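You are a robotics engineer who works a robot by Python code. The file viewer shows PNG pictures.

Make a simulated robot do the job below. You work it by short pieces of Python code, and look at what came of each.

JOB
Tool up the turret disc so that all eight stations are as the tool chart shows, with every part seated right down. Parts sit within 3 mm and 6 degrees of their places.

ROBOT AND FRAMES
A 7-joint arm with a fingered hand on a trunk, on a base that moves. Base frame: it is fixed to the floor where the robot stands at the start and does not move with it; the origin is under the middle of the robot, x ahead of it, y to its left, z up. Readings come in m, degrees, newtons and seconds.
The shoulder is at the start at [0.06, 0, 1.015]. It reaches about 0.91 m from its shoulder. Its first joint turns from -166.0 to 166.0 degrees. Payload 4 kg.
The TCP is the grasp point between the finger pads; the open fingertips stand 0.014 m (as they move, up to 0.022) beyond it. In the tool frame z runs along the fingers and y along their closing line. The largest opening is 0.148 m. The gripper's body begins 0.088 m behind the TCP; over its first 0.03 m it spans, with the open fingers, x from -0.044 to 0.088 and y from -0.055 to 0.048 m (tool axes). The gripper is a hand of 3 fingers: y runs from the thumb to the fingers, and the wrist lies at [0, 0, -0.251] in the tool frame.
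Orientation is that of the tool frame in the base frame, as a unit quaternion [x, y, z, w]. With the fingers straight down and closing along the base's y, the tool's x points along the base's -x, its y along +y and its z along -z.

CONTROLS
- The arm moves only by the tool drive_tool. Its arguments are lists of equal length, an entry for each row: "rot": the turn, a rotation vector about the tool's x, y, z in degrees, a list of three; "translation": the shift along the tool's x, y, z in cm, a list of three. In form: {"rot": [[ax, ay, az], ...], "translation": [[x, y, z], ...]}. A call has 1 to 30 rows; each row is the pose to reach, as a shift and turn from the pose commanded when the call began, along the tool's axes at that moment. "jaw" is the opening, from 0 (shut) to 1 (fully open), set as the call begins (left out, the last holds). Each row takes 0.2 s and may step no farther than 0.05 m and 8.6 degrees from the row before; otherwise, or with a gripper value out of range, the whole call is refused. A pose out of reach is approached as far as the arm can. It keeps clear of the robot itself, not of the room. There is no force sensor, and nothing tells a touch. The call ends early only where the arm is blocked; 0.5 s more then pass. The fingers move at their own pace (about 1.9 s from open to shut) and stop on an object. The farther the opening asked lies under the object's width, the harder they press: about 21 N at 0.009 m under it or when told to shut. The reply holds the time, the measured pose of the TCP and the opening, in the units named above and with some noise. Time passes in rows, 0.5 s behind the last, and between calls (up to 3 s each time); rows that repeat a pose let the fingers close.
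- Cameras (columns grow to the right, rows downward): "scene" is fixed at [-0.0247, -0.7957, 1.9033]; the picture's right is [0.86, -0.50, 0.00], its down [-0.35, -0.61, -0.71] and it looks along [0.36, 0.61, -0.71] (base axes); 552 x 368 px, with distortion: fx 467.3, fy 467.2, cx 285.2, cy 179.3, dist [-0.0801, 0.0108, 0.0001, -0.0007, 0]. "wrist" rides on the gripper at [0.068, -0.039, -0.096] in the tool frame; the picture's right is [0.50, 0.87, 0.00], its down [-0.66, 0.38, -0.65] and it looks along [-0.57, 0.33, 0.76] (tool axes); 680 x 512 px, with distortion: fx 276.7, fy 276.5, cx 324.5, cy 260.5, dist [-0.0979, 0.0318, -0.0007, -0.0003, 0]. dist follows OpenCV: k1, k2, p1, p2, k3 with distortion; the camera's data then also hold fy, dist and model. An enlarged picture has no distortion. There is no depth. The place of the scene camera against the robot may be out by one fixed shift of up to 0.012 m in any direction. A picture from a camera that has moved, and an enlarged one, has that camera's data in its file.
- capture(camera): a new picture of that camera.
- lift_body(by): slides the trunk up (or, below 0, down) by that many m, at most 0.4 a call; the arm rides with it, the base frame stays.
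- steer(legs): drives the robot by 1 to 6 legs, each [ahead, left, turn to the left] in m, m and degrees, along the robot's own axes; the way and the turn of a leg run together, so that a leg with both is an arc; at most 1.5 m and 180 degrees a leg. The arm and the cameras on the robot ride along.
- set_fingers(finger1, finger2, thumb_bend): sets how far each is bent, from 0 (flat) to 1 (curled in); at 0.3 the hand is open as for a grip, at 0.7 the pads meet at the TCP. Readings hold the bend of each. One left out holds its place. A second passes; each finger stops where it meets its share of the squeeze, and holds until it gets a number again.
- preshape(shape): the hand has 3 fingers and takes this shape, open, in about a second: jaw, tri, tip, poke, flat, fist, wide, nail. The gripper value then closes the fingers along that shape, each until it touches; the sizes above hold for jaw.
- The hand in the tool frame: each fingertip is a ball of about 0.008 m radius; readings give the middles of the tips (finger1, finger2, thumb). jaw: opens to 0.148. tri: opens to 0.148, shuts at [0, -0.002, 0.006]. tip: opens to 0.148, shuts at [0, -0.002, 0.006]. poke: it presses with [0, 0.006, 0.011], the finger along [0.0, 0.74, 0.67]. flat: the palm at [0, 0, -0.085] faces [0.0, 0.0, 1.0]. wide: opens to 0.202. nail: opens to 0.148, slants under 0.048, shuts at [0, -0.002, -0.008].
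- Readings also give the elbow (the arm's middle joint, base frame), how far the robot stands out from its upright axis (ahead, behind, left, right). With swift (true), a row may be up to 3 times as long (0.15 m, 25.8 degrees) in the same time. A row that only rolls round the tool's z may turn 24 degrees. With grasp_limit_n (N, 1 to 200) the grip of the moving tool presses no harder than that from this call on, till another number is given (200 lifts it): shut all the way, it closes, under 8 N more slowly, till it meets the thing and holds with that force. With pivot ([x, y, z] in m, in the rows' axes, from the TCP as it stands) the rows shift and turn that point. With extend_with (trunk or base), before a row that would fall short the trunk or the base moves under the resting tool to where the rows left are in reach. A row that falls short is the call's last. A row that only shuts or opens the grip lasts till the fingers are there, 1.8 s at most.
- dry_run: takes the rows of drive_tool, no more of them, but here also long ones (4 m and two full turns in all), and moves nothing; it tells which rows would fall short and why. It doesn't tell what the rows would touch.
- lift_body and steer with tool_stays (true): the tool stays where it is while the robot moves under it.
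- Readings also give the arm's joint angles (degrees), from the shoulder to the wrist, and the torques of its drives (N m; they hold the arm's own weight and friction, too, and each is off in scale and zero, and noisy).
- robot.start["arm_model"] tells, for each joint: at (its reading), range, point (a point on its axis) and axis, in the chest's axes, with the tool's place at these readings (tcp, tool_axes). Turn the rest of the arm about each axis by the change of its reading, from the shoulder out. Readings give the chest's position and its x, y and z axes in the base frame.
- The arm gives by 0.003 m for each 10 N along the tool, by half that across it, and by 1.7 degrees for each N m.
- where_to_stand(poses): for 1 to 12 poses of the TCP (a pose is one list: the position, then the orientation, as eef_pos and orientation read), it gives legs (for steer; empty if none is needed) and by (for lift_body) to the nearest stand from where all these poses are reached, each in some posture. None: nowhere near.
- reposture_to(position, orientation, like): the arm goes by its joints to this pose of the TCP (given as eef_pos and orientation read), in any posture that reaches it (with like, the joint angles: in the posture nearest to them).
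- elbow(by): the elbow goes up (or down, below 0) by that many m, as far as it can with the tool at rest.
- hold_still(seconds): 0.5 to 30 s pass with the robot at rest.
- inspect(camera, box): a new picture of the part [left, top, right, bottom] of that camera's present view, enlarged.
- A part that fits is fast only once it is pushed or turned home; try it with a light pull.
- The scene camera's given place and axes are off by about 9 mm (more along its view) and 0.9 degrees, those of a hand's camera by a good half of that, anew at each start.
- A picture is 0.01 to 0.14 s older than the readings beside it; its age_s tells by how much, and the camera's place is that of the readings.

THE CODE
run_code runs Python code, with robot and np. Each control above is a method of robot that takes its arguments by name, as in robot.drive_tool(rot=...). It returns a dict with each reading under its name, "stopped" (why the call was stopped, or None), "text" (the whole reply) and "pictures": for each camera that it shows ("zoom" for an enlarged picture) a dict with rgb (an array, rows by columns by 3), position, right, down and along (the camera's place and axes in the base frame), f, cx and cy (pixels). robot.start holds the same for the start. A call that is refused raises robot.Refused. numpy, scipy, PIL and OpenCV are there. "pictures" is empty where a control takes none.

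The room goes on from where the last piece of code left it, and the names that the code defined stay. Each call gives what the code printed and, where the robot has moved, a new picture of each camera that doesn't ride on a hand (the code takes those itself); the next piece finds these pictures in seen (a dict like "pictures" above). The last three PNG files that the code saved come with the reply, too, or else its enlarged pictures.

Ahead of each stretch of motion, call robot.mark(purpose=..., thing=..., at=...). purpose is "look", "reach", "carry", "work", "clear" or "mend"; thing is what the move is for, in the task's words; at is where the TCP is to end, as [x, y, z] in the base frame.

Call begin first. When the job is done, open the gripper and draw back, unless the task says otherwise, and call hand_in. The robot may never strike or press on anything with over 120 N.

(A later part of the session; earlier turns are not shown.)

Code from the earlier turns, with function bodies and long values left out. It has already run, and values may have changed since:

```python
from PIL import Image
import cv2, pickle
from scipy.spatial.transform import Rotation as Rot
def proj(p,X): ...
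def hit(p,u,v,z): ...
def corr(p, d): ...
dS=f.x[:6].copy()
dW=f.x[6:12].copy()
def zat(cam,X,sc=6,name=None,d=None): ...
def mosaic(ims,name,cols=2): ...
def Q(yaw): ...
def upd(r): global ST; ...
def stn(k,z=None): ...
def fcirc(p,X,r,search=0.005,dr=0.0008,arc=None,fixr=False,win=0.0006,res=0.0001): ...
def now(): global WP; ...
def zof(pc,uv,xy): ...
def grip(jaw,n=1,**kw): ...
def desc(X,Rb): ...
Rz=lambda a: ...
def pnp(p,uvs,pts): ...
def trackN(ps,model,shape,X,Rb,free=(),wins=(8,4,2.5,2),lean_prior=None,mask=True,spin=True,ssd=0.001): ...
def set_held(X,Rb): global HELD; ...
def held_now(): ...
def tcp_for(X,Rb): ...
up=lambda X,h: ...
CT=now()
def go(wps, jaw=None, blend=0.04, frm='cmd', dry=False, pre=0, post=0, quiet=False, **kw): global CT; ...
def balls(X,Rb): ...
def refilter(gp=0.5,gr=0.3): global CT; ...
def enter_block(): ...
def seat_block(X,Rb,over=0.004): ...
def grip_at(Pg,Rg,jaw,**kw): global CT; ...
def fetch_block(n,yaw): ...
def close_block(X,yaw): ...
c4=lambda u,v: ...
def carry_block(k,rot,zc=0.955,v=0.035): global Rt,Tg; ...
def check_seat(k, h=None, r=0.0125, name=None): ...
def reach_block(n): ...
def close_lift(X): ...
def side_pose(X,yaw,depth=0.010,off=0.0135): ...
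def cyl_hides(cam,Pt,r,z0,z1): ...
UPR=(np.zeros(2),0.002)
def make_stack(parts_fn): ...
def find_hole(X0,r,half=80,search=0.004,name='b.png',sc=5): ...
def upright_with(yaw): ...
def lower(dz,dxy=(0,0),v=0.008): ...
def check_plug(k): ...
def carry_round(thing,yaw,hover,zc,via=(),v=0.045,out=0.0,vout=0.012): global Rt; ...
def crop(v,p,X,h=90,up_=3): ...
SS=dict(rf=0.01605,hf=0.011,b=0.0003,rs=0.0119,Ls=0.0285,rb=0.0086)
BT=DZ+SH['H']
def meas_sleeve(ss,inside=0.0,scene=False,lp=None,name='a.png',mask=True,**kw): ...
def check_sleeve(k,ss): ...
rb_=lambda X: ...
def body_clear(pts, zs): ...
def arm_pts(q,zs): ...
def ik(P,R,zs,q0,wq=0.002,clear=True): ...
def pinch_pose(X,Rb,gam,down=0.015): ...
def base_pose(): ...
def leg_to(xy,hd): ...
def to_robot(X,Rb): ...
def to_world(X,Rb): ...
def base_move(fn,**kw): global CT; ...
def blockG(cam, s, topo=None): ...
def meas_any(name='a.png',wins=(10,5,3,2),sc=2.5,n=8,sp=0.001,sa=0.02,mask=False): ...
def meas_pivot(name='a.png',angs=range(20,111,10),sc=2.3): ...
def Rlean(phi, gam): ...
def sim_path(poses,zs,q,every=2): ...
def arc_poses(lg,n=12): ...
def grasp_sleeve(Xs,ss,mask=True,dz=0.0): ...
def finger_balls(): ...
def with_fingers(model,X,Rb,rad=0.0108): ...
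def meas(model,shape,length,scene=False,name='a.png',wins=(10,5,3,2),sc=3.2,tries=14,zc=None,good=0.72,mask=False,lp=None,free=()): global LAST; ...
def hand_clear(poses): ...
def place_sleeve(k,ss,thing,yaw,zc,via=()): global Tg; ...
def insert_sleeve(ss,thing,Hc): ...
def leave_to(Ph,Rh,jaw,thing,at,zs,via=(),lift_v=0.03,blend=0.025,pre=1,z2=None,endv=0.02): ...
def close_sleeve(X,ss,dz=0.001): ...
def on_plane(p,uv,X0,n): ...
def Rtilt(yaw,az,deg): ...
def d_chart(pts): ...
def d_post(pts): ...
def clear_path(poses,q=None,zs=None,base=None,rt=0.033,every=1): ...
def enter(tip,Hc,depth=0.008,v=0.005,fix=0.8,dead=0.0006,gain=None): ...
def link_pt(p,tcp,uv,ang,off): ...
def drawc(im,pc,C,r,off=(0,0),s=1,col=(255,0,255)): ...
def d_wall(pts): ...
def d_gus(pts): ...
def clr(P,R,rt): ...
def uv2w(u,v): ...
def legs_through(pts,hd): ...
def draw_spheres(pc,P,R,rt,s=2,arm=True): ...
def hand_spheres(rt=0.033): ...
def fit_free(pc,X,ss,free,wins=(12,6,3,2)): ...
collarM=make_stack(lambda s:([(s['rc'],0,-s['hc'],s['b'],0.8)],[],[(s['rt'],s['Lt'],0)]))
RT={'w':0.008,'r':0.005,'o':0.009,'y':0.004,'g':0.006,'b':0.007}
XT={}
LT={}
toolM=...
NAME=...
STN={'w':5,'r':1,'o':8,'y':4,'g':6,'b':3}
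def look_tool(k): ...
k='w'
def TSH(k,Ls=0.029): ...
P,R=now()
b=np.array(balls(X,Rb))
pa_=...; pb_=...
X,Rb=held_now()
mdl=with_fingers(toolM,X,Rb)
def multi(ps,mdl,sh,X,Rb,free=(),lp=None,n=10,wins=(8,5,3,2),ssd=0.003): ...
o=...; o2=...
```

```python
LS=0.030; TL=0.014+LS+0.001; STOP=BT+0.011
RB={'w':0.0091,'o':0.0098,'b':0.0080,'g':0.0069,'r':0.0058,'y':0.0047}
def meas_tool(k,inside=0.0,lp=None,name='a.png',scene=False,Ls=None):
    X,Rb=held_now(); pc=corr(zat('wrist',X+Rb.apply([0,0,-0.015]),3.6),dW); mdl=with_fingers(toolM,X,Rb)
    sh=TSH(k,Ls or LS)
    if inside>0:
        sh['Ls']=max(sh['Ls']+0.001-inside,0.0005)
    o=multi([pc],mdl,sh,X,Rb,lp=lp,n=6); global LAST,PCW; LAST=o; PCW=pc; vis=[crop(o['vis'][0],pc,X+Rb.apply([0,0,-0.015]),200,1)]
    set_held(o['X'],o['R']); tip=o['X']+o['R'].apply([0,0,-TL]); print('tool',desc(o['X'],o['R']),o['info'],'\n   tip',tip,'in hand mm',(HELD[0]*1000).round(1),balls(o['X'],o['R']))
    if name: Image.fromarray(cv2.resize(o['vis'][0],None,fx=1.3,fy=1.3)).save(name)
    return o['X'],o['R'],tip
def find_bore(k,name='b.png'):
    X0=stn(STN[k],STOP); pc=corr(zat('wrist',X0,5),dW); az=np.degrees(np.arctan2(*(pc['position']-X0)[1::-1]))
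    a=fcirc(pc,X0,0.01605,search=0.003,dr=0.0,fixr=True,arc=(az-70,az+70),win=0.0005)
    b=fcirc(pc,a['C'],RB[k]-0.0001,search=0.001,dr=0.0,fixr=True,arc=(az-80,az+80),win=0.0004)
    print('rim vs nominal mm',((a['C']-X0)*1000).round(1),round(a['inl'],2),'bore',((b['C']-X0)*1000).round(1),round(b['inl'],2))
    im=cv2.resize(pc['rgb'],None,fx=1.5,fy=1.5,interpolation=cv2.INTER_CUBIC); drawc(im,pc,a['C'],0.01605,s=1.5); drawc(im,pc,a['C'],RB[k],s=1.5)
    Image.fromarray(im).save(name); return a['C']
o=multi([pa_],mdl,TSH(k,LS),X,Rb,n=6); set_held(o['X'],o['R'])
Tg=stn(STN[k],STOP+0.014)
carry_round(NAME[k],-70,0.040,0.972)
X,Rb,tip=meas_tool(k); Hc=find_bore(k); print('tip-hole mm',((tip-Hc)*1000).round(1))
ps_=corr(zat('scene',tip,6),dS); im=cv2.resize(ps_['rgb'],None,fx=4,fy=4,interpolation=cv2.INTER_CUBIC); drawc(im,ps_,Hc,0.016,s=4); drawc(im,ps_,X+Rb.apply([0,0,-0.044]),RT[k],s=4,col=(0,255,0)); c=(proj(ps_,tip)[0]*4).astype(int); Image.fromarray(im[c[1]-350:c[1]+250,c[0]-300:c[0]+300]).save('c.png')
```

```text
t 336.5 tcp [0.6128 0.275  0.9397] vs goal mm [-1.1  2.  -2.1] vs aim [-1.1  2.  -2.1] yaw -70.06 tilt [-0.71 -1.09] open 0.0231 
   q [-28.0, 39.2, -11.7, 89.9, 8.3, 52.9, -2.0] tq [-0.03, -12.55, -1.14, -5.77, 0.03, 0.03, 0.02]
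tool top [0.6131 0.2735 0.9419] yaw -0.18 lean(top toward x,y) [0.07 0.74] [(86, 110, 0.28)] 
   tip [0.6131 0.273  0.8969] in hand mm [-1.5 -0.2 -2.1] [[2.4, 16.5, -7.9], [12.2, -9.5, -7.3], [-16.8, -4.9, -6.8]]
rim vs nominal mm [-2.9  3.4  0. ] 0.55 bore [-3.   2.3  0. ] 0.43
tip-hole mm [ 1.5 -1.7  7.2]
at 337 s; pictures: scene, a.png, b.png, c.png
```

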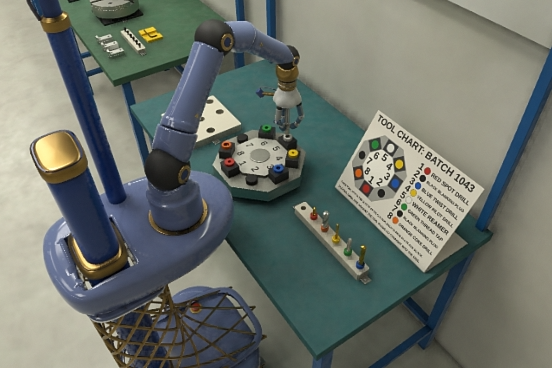

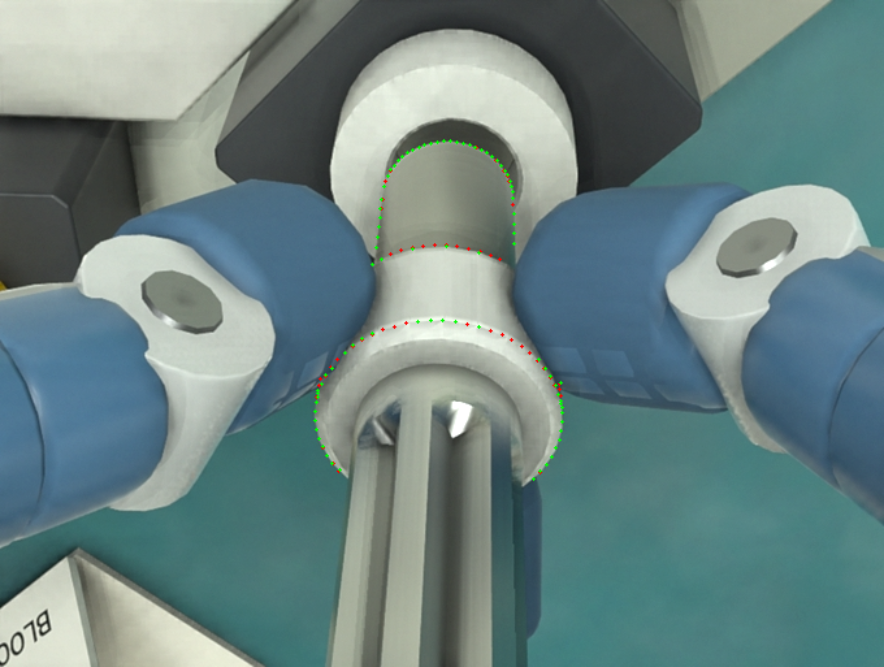

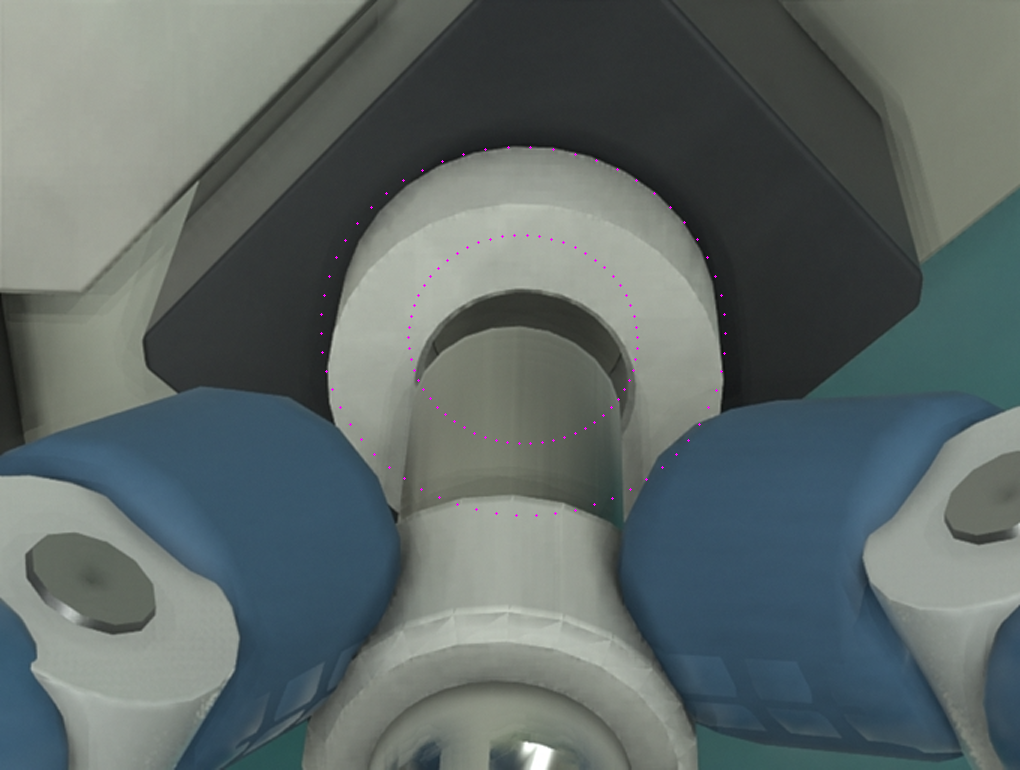

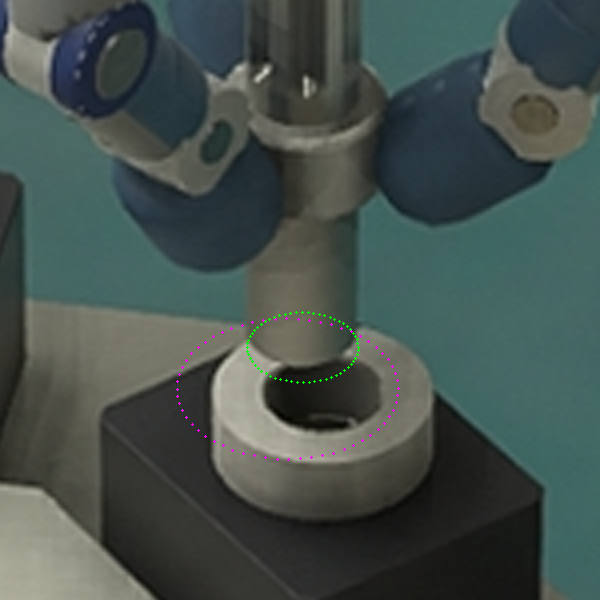

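```python
seatM=make_stack(lambda s:([(s['rf'],0,-s['hf'],s['b'],0.8)],[(s['rb'],0)],[(s['ro'],0.03,s['zo']),(0.013,0.08,0.03)]))
def find_bore(k,tip,name='b.png'):
    X0=stn(STN[k],STOP); pc=corr(zat('wrist',X0,5),dW)
    sh=dict(SS,rb=RB[k]-0.0002,ro=RT[k]+0.002,zo=max(tip[2]-STOP-0.001,0.0005))
    o=multi([pc],with_fingers(seatM,X0,Rz(0)),sh,X0,Rz(0),lp=UPR,n=8,wins=(14,8,4,2))
    C=o['X']; Cz=hit(pc,*proj(pc,C)[0],STOP)
    print('sleeve vs nominal mm',((C-X0)*1000).round(1),'at nominal height',((Cz-X0)*1000).round(1),o['info'])
    if name: Image.fromarray(cv2.resize(o['vis'][0],None,fx=1.3,fy=1.3)).save(name)
    return (C+Cz)/2
def scene_check(k,X,Rb,tip,name='c.png'):
    # sideways offset of shank tip against the sleeve, both in one scene picture
    pc=corr(zat('scene',tip,6),dS); X0=stn(STN[k],STOP)
    o=multi([pc],with_fingers(toolM,X,Rb),TSH(k,LS),X,Rb,lp=(Rb.apply([0,0,1])[:2],0.002),n=6,wins=(7,4,2))
    t2=o['X']+o['R'].apply([0,0,-TL]); t2=hit(pc,*proj(pc,t2)[0],tip[2])
    s=multi([pc],seatM,dict(SS,rb=RB[k]-0.0002,ro=RT[k]+0.002,zo=max(tip[2]-STOP-0.001,0.0005)),X0,Rz(0),lp=UPR,n=3,wins=(6,3,2))
    c=hit(pc,*proj(pc,s['X'])[0],STOP); d=t2-c; a=(c-pc['position'])*[1,1,0]; a/=np.linalg.norm(a); n_=np.array([a[1],-a[0],0])
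    print('scene: tip-hole mm',(d*1000).round(1),'sideways',round(d@n_*1000,1),'along',n_.round(2),o['info'],s['info'])
    if name: mosaic([crop(o['vis'][0],pc,up(tip,0.01),70,4),crop(s['vis'][0],pc,up(tip,0.01),70,4)],name,2)
    return d,n_
Hc=find_bore(k,tip); print('tip-hole mm',((tip-Hc)*1000).round(1)); d,n_=scene_check(k,X,Rb,tip); print('wrist sideways',round((tip-Hc)@n_*1000,1))
```

```text
sleeve vs nominal mm [ 0.8  0.4 -0.6] at nominal height [0.6 0.6 0. ] [(94, 104, 0.17)]
tip-hole mm [-2.2  1.1  7.5]
scene: tip-hole mm [-1.2  4.1  7.2] sideways -3.1 along [ 0.86 -0.51  0.  ] [(89, 107, 0.27)] [(124, 126, 0.18)]
wrist sideways -2.4
at 337 s; pictures: b.png, c.png
```

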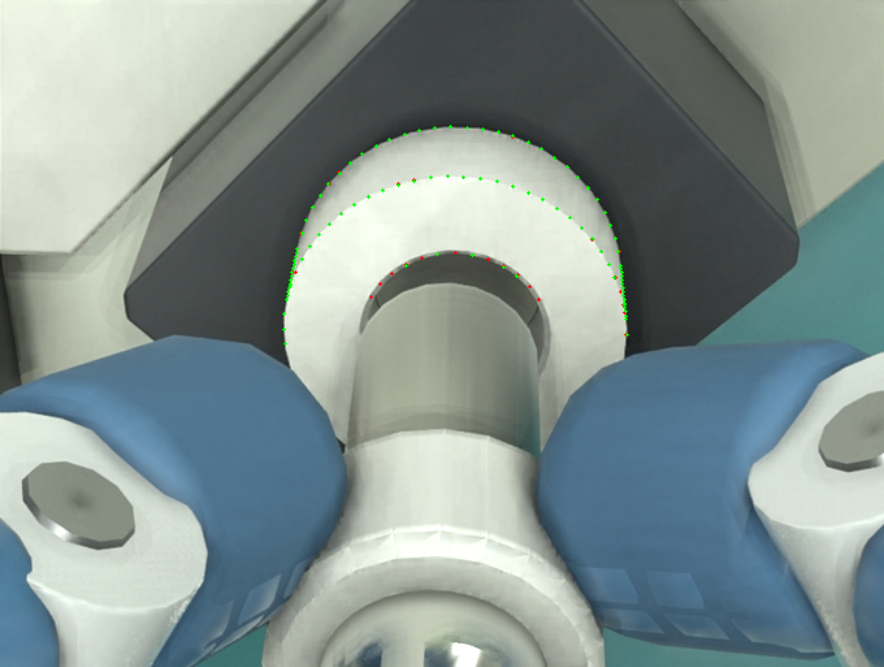

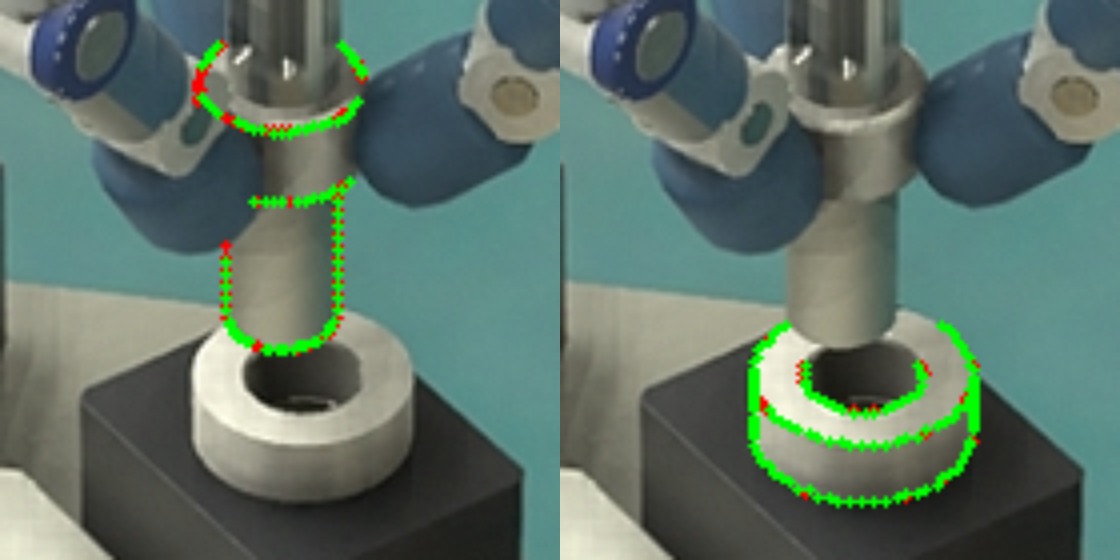

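```python
def rel_tip(k,X,Rb,tip,name='c.png'):
    X0=stn(STN[k],STOP); sh=dict(SS,rb=RB[k]-0.0002,ro=RT[k]+0.002,zo=max(tip[2]-STOP-0.001,0.0005))
    pw_=corr(zat('wrist',up(X0,0.004),5),dW); ow=multi([pw_],with_fingers(seatM,X0,Rz(0)),sh,X0,Rz(0),lp=UPR,n=8,wins=(14,8,4,2))
    pc=corr(zat('scene',tip,6),dS)
    o=multi([pc],with_fingers(toolM,X,Rb),TSH(k,LS),X,Rb,lp=(Rb.apply([0,0,1])[:2],0.003),n=8,wins=(7,4,2)); t2=o['X']+o['R'].apply([0,0,-TL])
    s=multi([pc],seatM,sh,X0,Rz(0),lp=UPR,n=3,wins=(6,3,2))
    Cw=(ow['X']+hit(pw_,*proj(pw_,ow['X'])[0],STOP))/2; Cs=hit(pc,*proj(pc,s['X'])[0],STOP)
    A=np.zeros((3,3)); b=np.zeros(3); rays=[]
    for cam,t,C in [(pw_['position'],tip,Cw),(pc['position'],t2,Cs)]:
        u=(t-cam)/np.linalg.norm(t-cam); M=np.eye(3)-np.outer(u,u); A+=M; b+=M@(t-C); rays.append((M,t-C))
    d=np.linalg.solve(A,b); res=[np.linalg.norm(M@(d-e))*1000 for M,e in rays]
    print('wrist only mm',((tip-Cw)*1000).round(1),'both',(d*1000).round(1),'miss',np.round(res,1),ow['info'],o['info'],s['info'],'sleeve',((Cw-X0)*1000).round(1))
    if name: mosaic([cv2.resize(crop(ow['vis'][0],pw_,up(X0,0.004),210,1),(420,420)),crop(o['vis'][0],pc,up(tip,0.01),70,3),crop(s['vis'][0],pc,up(tip,0.01),70,3)],name,3)
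    return Cw,d,max(res)
Cw,d,res=rel_tip(k,X,Rb,tip)
```

```text
wrist only mm [-2.2  1.2  7.5] both [-2.7  1.8  9.4] miss [0.2 0.2] [(95, 104, 0.17)] [(91, 107, 0.23)] [(124, 126, 0.17)] sleeve [ 0.7  0.5 -0.3]
at 337 s; pictures: c.png
```

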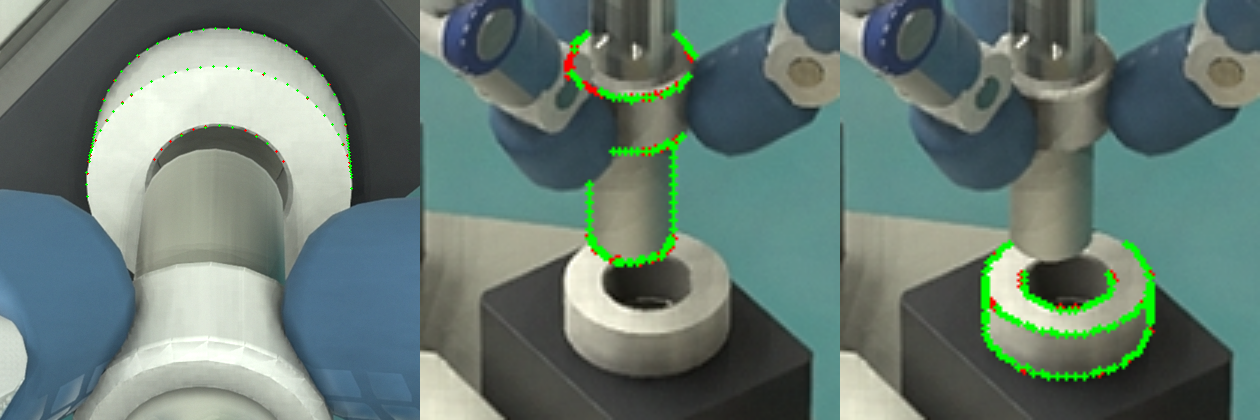

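```python
h0=HELD[0].copy()
enter(Cw+d,Cw,depth=0.005,v=0.004,dead=0.0004)
X,Rb,tip=meas_tool(k,inside=0.005,lp=(held_now()[1].apply([0,0,1])[:2],0.02)); print('shift in hand mm',((HELD[0]-h0)*1000).round(1),ST['joint torques'])
ps_=corr(zat('scene',up(Cw,0.015),6),dS); Image.fromarray(crop(ps_['rgb'],ps_,up(Cw,0.015),70,4)).save('b.png')
```

```text
t 337.8 tcp [0.6171 0.2722 0.9266] vs goal mm [ 2.  -0.7  1.3] vs aim [1.4 0.2 0.3] yaw -70.04 tilt [-0.36 -0.56] open 0.0236 
   q [-27.2, 40.5, -11.2, 90.3, 8.8, 50.8, -2.9] tq [-0.11, -12.61, -1.15, -5.81, -0.01, 0.02, 0.04]
tool top [0.6173 0.2711 0.9292] yaw -0.14 lean(top toward x,y) [-0.29  1.26] [(85, 100, 0.25)] 
   tip [0.6175 0.2701 0.8842] in hand mm [-1.1 -0.3 -2.5] [[2.5, 16.3, -8.1], [11.7, -10.5, -7.2], [-15.9, -5.0, -6.2]]
shift in hand mm [ 0.4 -0.  -0.4] [-0.11, -12.61, -1.15, -5.81, -0.01, 0.02, 0.04]
at 338 s; pictures: scene, a.png, b.png
```

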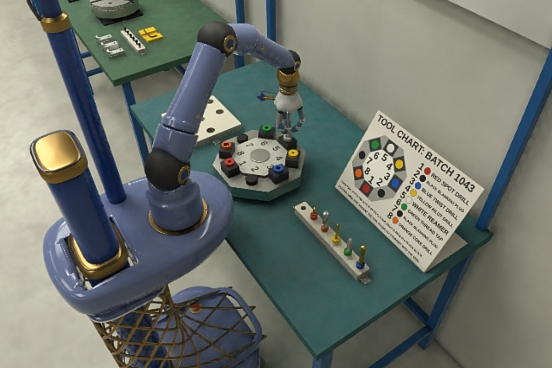

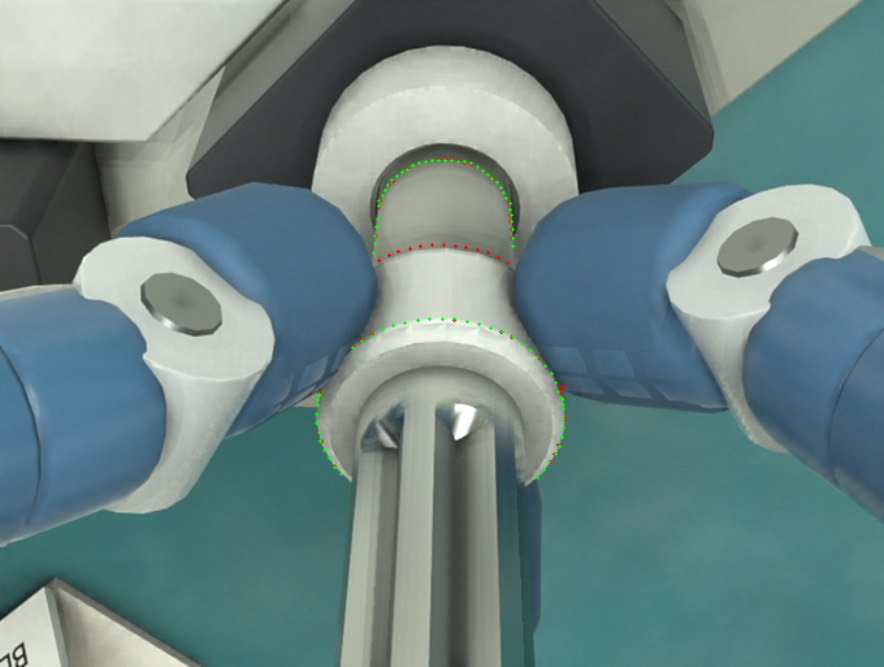

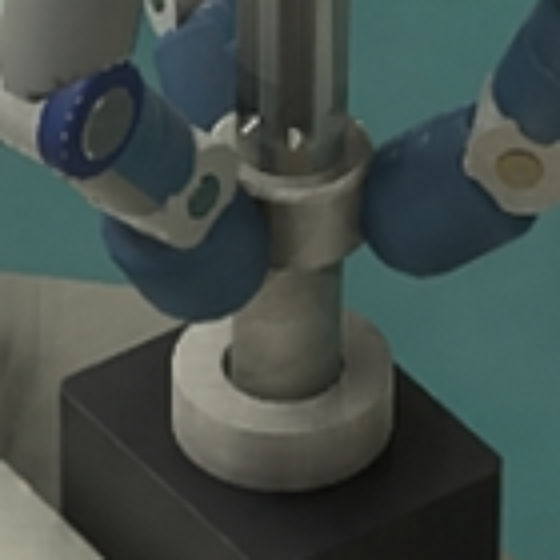

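```python
robot.mark(purpose='work',thing=NAME[k],at=tcp_for(Tg,Rb)[0].tolist())
lower(X[2]+0.001-Tg[2]-0.005,dxy=(-0.0004,0.0002))
X,Rb,tip=meas_tool(k,inside=0.026,lp=UPR); print('shift in hand mm',((HELD[0]-h0)*1000).round(1),ST['joint torques'])
ps_=corr(zat('scene',up(Cw,0.015),6),dS); Image.fromarray(crop(ps_['rgb'],ps_,up(Cw,0.015),70,4)).save('b.png')
```

```text
t 338.9 tcp [0.6166 0.2718 0.9058] vs goal mm [ 1.2 -0.4  1. ] vs aim [ 1.2 -0.4  1. ] yaw -69.99 tilt [-0.34 -0.77] open 0.0238 
   q [-26.8, 42.5, -10.8, 90.8, 9.1, 48.3, -3.1] tq [0.03, -13.21, -1.22, -5.63, -0.04, -0.05, 0.03]
tool top [0.6172 0.2702 0.9079] yaw -0.10 lean(top toward x,y) [-0.02  0.04] [(47, 63, 0.5)] 
   tip [0.6172 0.2702 0.8629] in hand mm [-1.7 -0.  -2.1] [[1.7, 17.3, -7.6], [11.3, -10.2, -6.4], [-16.4, -4.6, -5.7]]
shift in hand mm [-0.2  0.2  0. ] [0.03, -13.21, -1.22, -5.63, -0.04, -0.05, 0.03]
at 339 s; pictures: scene, a.png, b.png
```

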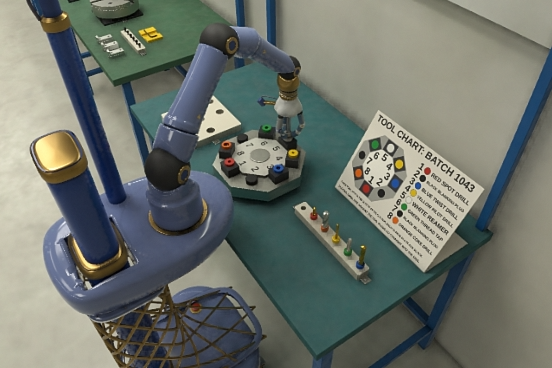

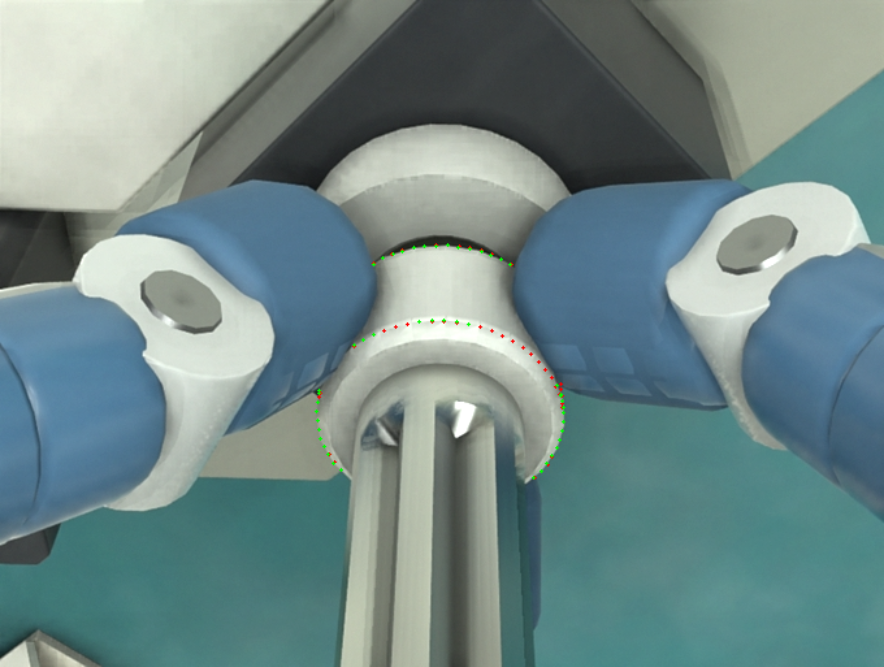

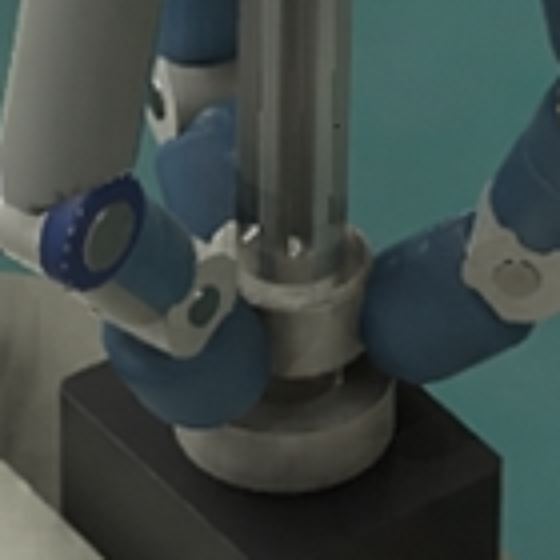

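```python
def check_tool(k,half=60,s=4):
    X0=stn(STN[k],STOP+0.014); pc=corr(zat('scene',X0,6),dS); sh=dict(TSH(k),rc=0.0118)
    o=multi([pc],collarM,sh,X0,Rz(0),lp=UPR,n=4,wins=(8,4,2)); uv=proj(pc,o['X'])[0]
    S0=stn(STN[k],STOP); sl=multi([pc],make_stack(lambda s:([(s['rf'],0,-s['hf'],s['b'],0.8)],[],[(0.0125,0.09,0.0005)])),SS,S0,Rz(0),lp=UPR,n=2,wins=(5,3,2))
    zs_=zof(pc,proj(pc,sl['X'])[0],X0[:2]); zt=zof(pc,uv,X0[:2])
    print(NAME[k],'collar top over sleeve top mm',round((zt-zs_)*1000,1),'(collar 14) sleeve vs nominal',round((zs_-STOP)*1000,1),o['info'],sl['info'])
    return crop(pc['rgb'],pc,X0,half,s)
robot.mark(purpose='clear',thing=NAME[k],at=up(CT[0],0.1).tolist())
grip(0.31)
v=check_tool(k); Image.fromarray(v).save('b.png')
pc=corr(zat('wrist',stn(5,STOP+0.007),3.6,'a.png'),dW)
```

```text
t 340.3 open 0.0459 bend [0.58, 0.58, 0.57] tips [[0.0265, 0.0163, 0.0064], [-0.0263, 0.015, 0.0063], [-0.0007, -0.0317, 0.0061]] tcp [0.6157 0.2716 0.9053] None
white reamer collar top over sleeve top mm 13.8 (collar 14) sleeve vs nominal 0.6 [(84, 101, 0.33)] [(62, 101, 0.14)]
at 340 s; pictures: scene, b.png, a.png
```

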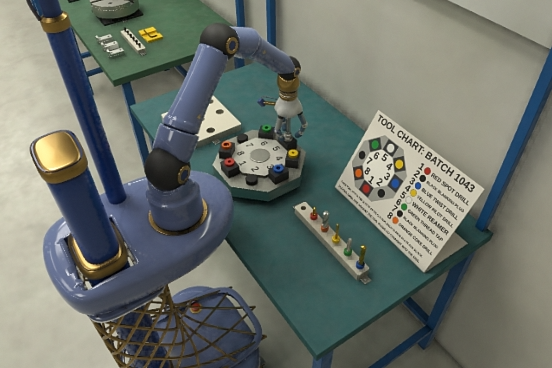

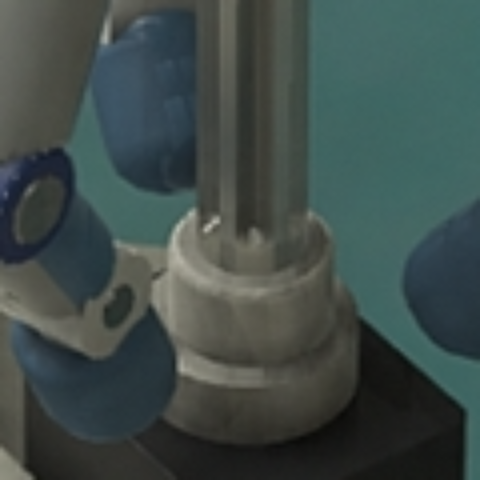

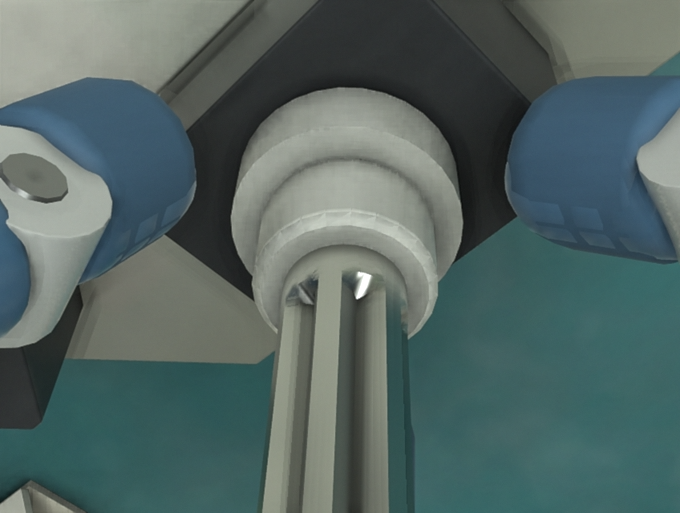

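```python
def to_tool(k,zs,yaw=-70,z2=0.93,pre=0,dz=0.0015):
    Pg=up(XT[k],dz); leave_to(Pg,Q(yaw),0.31,NAME[k],Pg,zs,z2=z2,endv=0.012,pre=pre,blend=0.025); return look_tool(k)
def close_tool(k,X):
    P,R=now(); e=np.r_[X[:2],X[2]+0.0005]-P; print('off',(e*1000).round(1))
    if np.linalg.norm(e)>0.006: return False
    if np.linalg.norm(e)>0.0015: grip_at(P+0.75*e,R,0.06)
    else: grip(0.06)
    set_held(X,Rz(0)); X,Rb,tip=meas(collarM,TSH(k),0.014,sc=3.6,lp=(np.zeros(2),0.01),zc=-0.005); b=np.array(balls(X,Rb)); print(b.tolist())
    return b[:,2].max()<-3 and b[:,2].min()>-10 and LAST['info'][0][0]>35
k='r'; X=to_tool(k,1.02)
Image.fromarray(check_tool('w')).save('b.png')
```

```text
t 344.3 tcp [ 0.5317 -0.0326  0.828 ] vs goal mm [ 0.8 -1.1  0.5] vs aim [ 0.8 -1.1  0.5] yaw -69.86 tilt [-0.24 -0.18] open 0.0454 
   q [10.1, 39.5, -10.5, 118.3, 16.5, 23.6, -49.3] tq [0.01, -10.72, -0.8, -3.41, -0.04, 0.1, 0.02]
wrist top [ 0.5308 -0.033   0.8268] yaw -0.00 lean(top toward x,y) [ 0.01 -0.  ] [(81, 111, 0.45)]
   lower tip [ 0.5308 -0.033   0.8131] in hand mm [ 0.  -1.   1.2]
[[7.1, 30.8, -5.3], [24.2, -20.0, -4.5], [-28.6, -11.3, -4.8]]
white reamer collar top over sleeve top mm 13.8 (collar 14) sleeve vs nominal 0.5 [(94, 101, 0.14)] [(101, 101, 0.01)]
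at 344 s; pictures: scene, a.png, b.png
```

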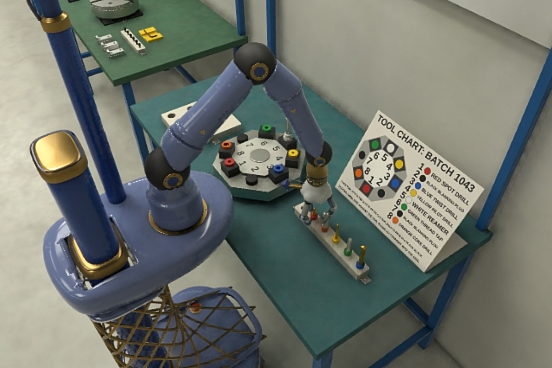

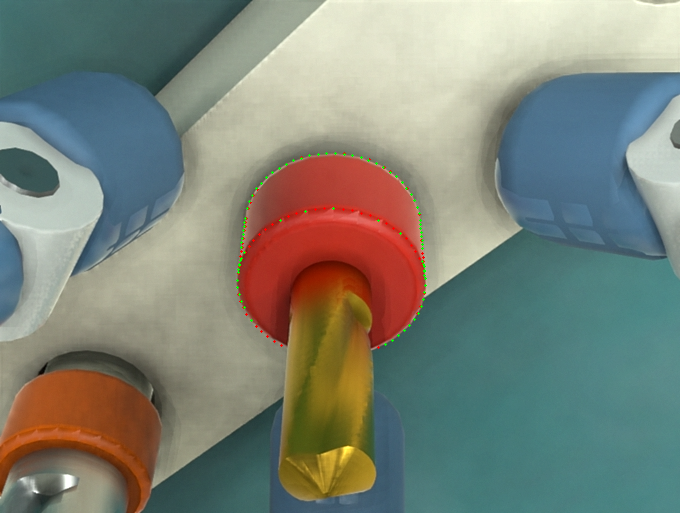

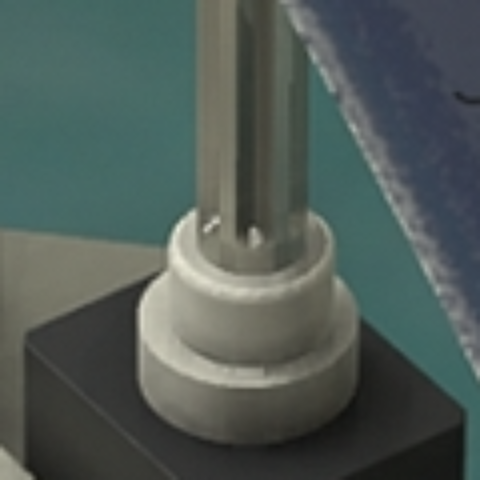

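```python
def carry_tool(k,yaw,zc,via=()):
    global Tg
    Tg=stn(STN[k],STOP+0.014); h0=HELD[0].copy()
    carry_round(NAME[k],yaw,0.040,zc,via=via,out=0.032,vout=0.013)
    X,Rb,tip=meas_tool(k); print('shift in hand mm',((HELD[0]-h0)*1000).round(1)); return (X,Rb,tip)+rel_tip(k,X,Rb,tip)
ok=close_tool(k,X); print(ok)
if ok:
    set_held(held_now()[0],Rz(0))
    X,Rb,tip,Cw,d,res=carry_tool(k,-75,0.968)
```

```text
off [-0.9 -0.3 -0.7]
t 345.6 open 0.0181 bend [0.65, 0.66, 0.65] tips [[0.017, 0.008, 0.0052], [-0.0135, 0.0075, 0.0059], [-0.0004, -0.0159, 0.0064]] tcp [ 0.5315 -0.0327  0.828 ] None
wrist top [ 0.534  -0.0336  0.8244] yaw 0.00 lean(top toward x,y) [-0.17 -0.2 ] [(55, 66, 0.33)]
   lower tip [ 0.5341 -0.0336  0.8104] in hand mm [-1.7  2.1  3.6]
[[-0.9, 19.6, -1.7], [9.1, -9.2, -2.3], [-17.4, -4.9, -2.6]]
False
at 346 s; pictures: scene, a.png
```

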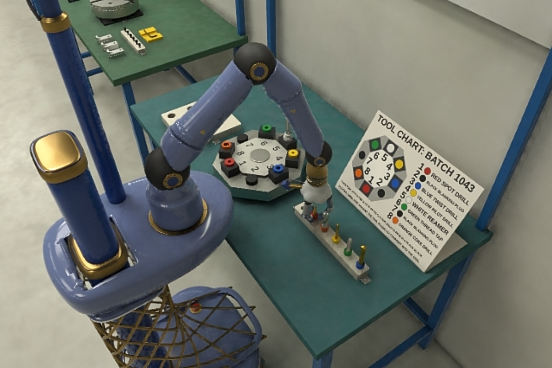

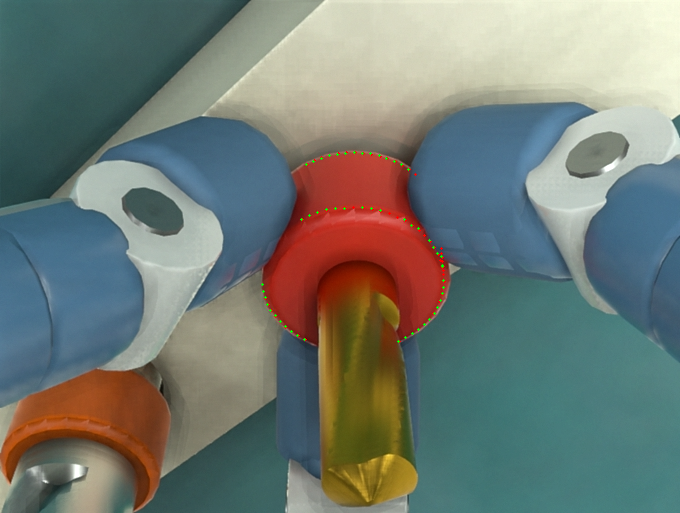

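```python
def refit_collar(k,X,lean=0.03,n=14):
    pc=corr(zat('wrist',up(X,-0.005),3.6),dW); rng=np.random.default_rng(2); best=None
    for i in range(n):
        X1=X+rng.normal(size=3)*[0.001,0.001,0.0005]*(i>0); mdl=with_fingers(collarM,X1,Rz(0))
        t=trackN([pc],mdl,TSH(k),X1,Rz(0),wins=(12,8,5,3,2),lean_prior=(np.zeros(2),lean),spin=False,mask=False)
        sc=t['info'][0][0]/t['info'][0][1]
        if best is None or sc>best[0]: best=(sc,t)
    o=best[1]; Image.fromarray(o['vis'][0]).save('a.png'); set_held(o['X'],o['R']); print(desc(o['X'],o['R']),o['info'],balls(o['X'],o['R'])); return o
o=refit_collar(k,np.array([0.5325,-0.0318,0.8265]))
ps_=corr(zat('scene',XT[k],6),dS); Image.fromarray(crop(ps_['rgb'],ps_,XT[k],70,5)).save('b.png')
```

```text
top [ 0.5339 -0.0326  0.8261] yaw 0.09 lean(top toward x,y) [ 3.63 -0.74] [(52, 61, 0.28)] [[-0.5, 18.6, -3.6], [9.5, -10.2, -3.2], [-16.9, -5.9, -5.4]]
at 346 s; pictures: a.png, b.png
```

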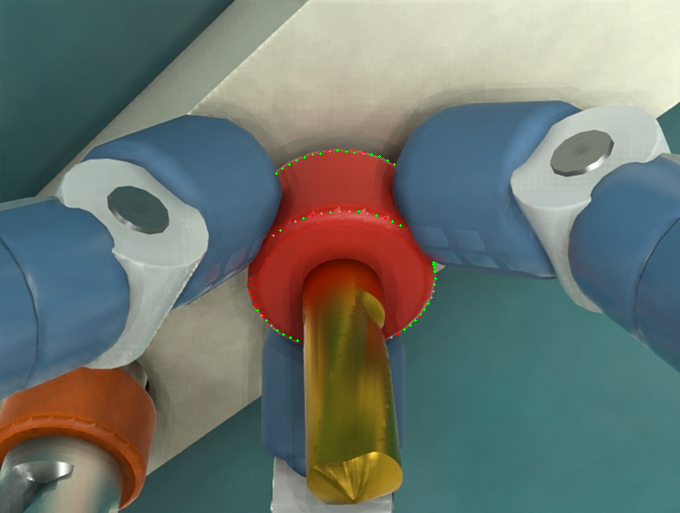

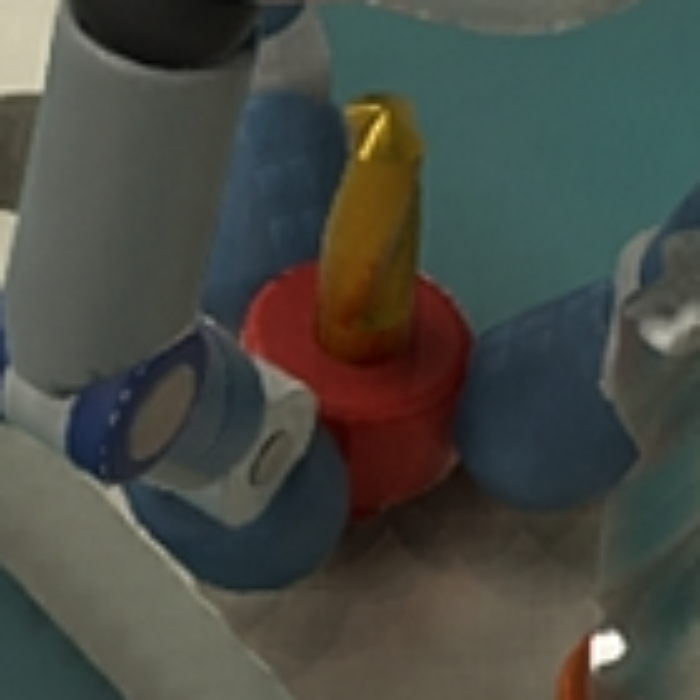

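```python
set_held(o['X'],Rot.from_rotvec(np.radians(np.cross([0,0,1],[2.0,1.2,0]))))
X,Rb,tip,Cw,d,res=carry_tool(k,-75,0.968)
```

```text
t 349.2 tcp [0.383  0.256  0.9456] vs goal mm [0.5 0.1 0.1] vs aim [0.5 0.1 0.1] yaw -75.06 tilt [1.8  0.95] open 0.0184 
   q [-33.8, 9.3, 0.7, 138.8, -0.7, 29.9, 24.4] tq [0.1, -6.5, 0.3, -4.33, 0.04, -0.04, 0.05]
tool top [0.3853 0.2559 0.9449] yaw -5.19 lean(top toward x,y) [ 0.41 -1.73] [(87, 95, 0.28)] 
   tip [0.385  0.2573 0.8999] in hand mm [-0.7  2.2  0.8] [[0.5, 17.0, -3.9], [8.9, -11.0, -4.6], [-16.9, -5.6, -5.2]]
shift in hand mm [ 0.1 -0.1 -1.2]
wrist only mm [-1.2  2.1 10.1] both [-2.   2.8 12. ] miss [0. 0.] [(114, 119, 0.2)] [(98, 104, 0.22)] [(129, 138, 0.2)] sleeve [ 1.3 -0.6  0.2]
at 349 s; pictures: scene, a.png, c.png
```

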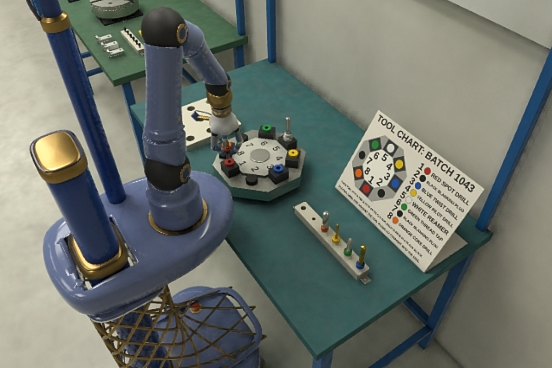

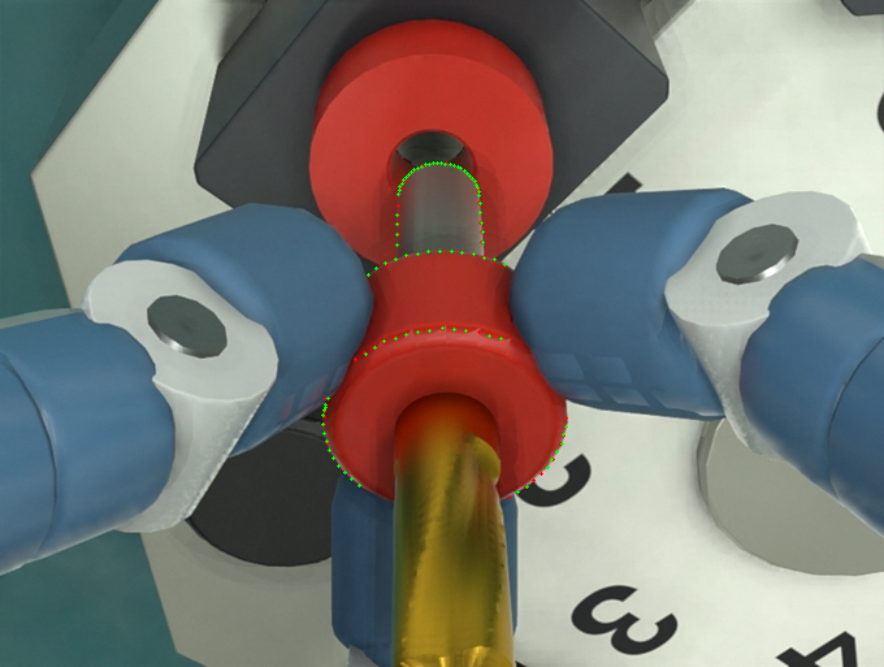

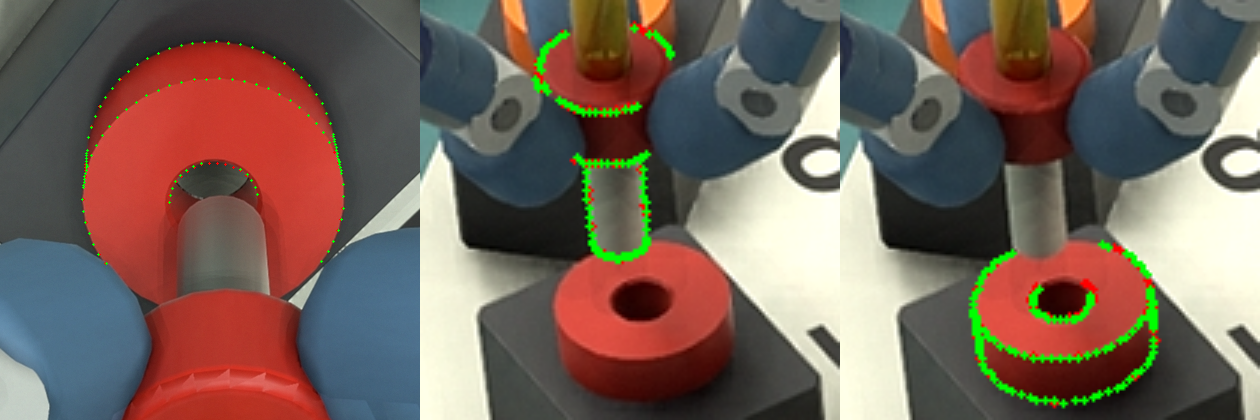

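```python
def insert_tool(k,Cw,d):
    h0=HELD[0].copy()
    enter(Cw+d,Cw,depth=0.005,v=0.004,dead=0.0004)
    X,Rb,tip=meas_tool(k,inside=0.005,lp=(held_now()[1].apply([0,0,1])[:2],0.02)); sh=np.linalg.norm(HELD[0]-h0); print('shift in hand mm',((HELD[0]-h0)*1000).round(1))
    X0=stn(STN[k],STOP); ps_=corr(zat('scene',up(X0,0.015),6),dS); v1=crop(ps_['rgb'],ps_,up(X0,0.015),70,4); vs=[v1]
    ok=tip[2]<STOP-0.0035 and sh<0.002 and np.hypot(*Rb.apply([0,0,1])[:2])<0.06 and np.linalg.norm((tip-Cw)[:2])<0.003
    if ok:
        robot.mark(purpose='work',thing=NAME[k],at=tcp_for(Tg,Rb)[0].tolist())
        lower(min(X[2]+0.001-Tg[2]-0.004,now()[0][2]-0.0155-STOP))
        X,Rb,tip=meas_tool(k,inside=0.026,lp=UPR); print('shift in hand mm',((HELD[0]-h0)*1000).round(1))
        ps_=corr(zat('scene',up(X0,0.015),6),dS); vs.append(crop(ps_['rgb'],ps_,up(X0,0.015),70,4))
    mosaic(vs,'b.png',len(vs)); return ok
print(insert_tool(k,Cw,d))
```

```text
t 350.5 tcp [0.3842 0.2542 0.9286] vs goal mm [-0.3 -0.4  0. ] vs aim [-0.1 -0.3  0.1] yaw -75.04 tilt [ 2.27 -0.26] open 0.0184 
   q [-35.2, 12.2, 0.0, 139.2, -3.6, 27.0, 27.7] tq [-0.39, -6.88, 0.03, -3.94, 0.02, 0.03, 0.03]
tool top [0.3863 0.2545 0.9285] yaw -5.16 lean(top toward x,y) [ 1.45 -1.71] [(81, 102, 0.26)] 
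   tip [0.3851 0.2559 0.8835] in hand mm [-0.2  2.1  0.2] [[0.9, 16.6, -4.7], [10.5, -10.6, -4.8], [-16.5, -6.1, -6.2]]
shift in hand mm [ 0.4 -0.1 -0.6]
t 351.8 tcp [0.3828 0.2534 0.9071] vs goal mm [-1.5 -1.2  0.4] vs aim [-1.5 -1.2  0.4] yaw -75.13 tilt [ 2.33 -0.25] open 0.0184 
   q [-37.8, 16.1, -3.0, 139.9, -2.0, 22.5, 26.1] tq [0.28, -7.03, 0.05, -3.54, 0.01, 0.01, -0.01]
tool top [0.3851 0.2535 0.9062] yaw -5.26 lean(top toward x,y) [ 0.05 -0.02] [(52, 72, 0.46)] 
   tip [0.3851 0.2535 0.8612] in hand mm [-0.5  2.2  0.9] [[1.5, 17.7, -4.0], [10.1, -10.4, -4.6], [-16.9, -5.8, -5.2]]
shift in hand mm [0.2 0.1 0.2]
True
at 352 s; pictures: scene, a.png, b.png
```

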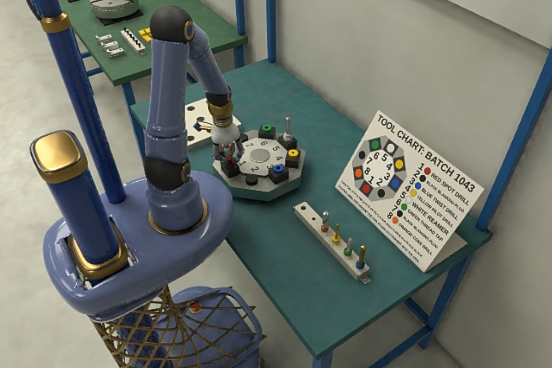

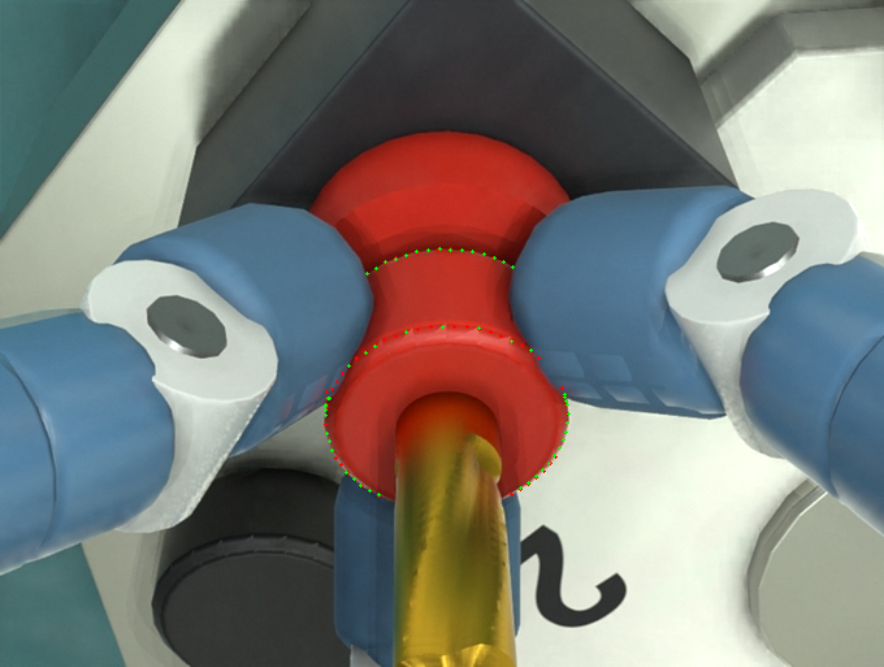

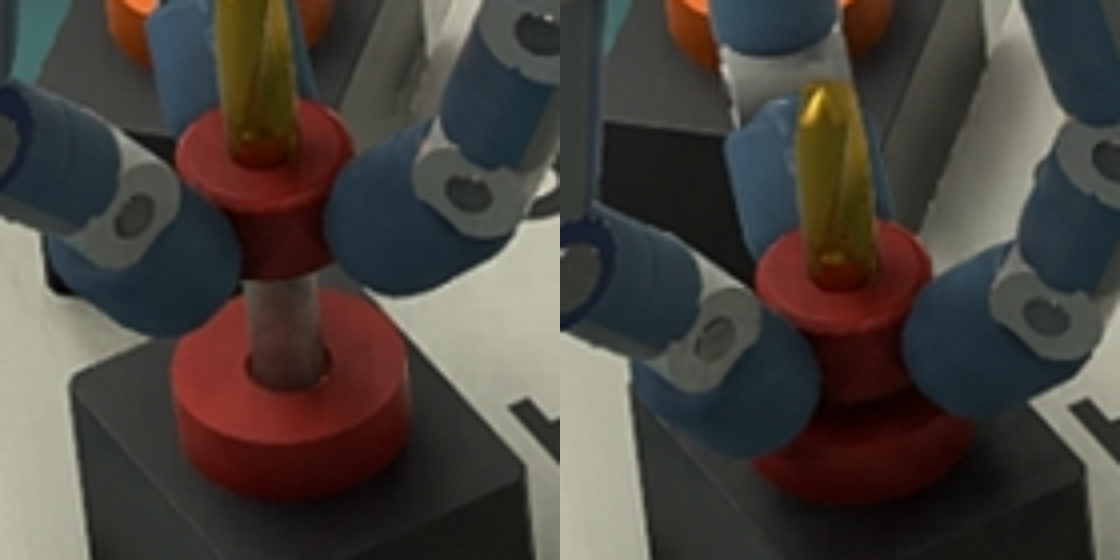

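```python
k='o'; X=to_tool(k,0.99,z2=0.938,pre=2,dz=0.001)
Image.fromarray(check_tool('r')).save('b.png')
```

```text
t 357.3 tcp [ 0.5346 -0.085   0.8264] vs goal mm [-0.2  1.5 -0.6] vs aim [-0.2  1.5 -0.6] yaw -69.99 tilt [-0.13  0.29] open 0.0459 
   q [15.8, 41.8, -12.5, 113.8, 19.1, 26.4, -58.1] tq [0.23, -10.8, -0.99, -3.39, 0.03, 0.0, 0.02]
wrist top [ 0.5338 -0.0864  0.8272] yaw -0.00 lean(top toward x,y) [ 0.03 -0.03] [(72, 99, 0.36)]
   lower tip [ 0.5338 -0.0864  0.8135] in hand mm [-1.1 -1.2 -0.8]
[[6.0, 31.1, -6.1], [24.8, -18.5, -6.9], [-28.4, -9.0, -7.0]]
red spot drill collar top over sleeve top mm 13.5 (collar 14) sleeve vs nominal -0.2 [(102, 111, 0.22)] [(97, 101, 0.2)]
at 357 s; pictures: scene, a.png, b.png
```

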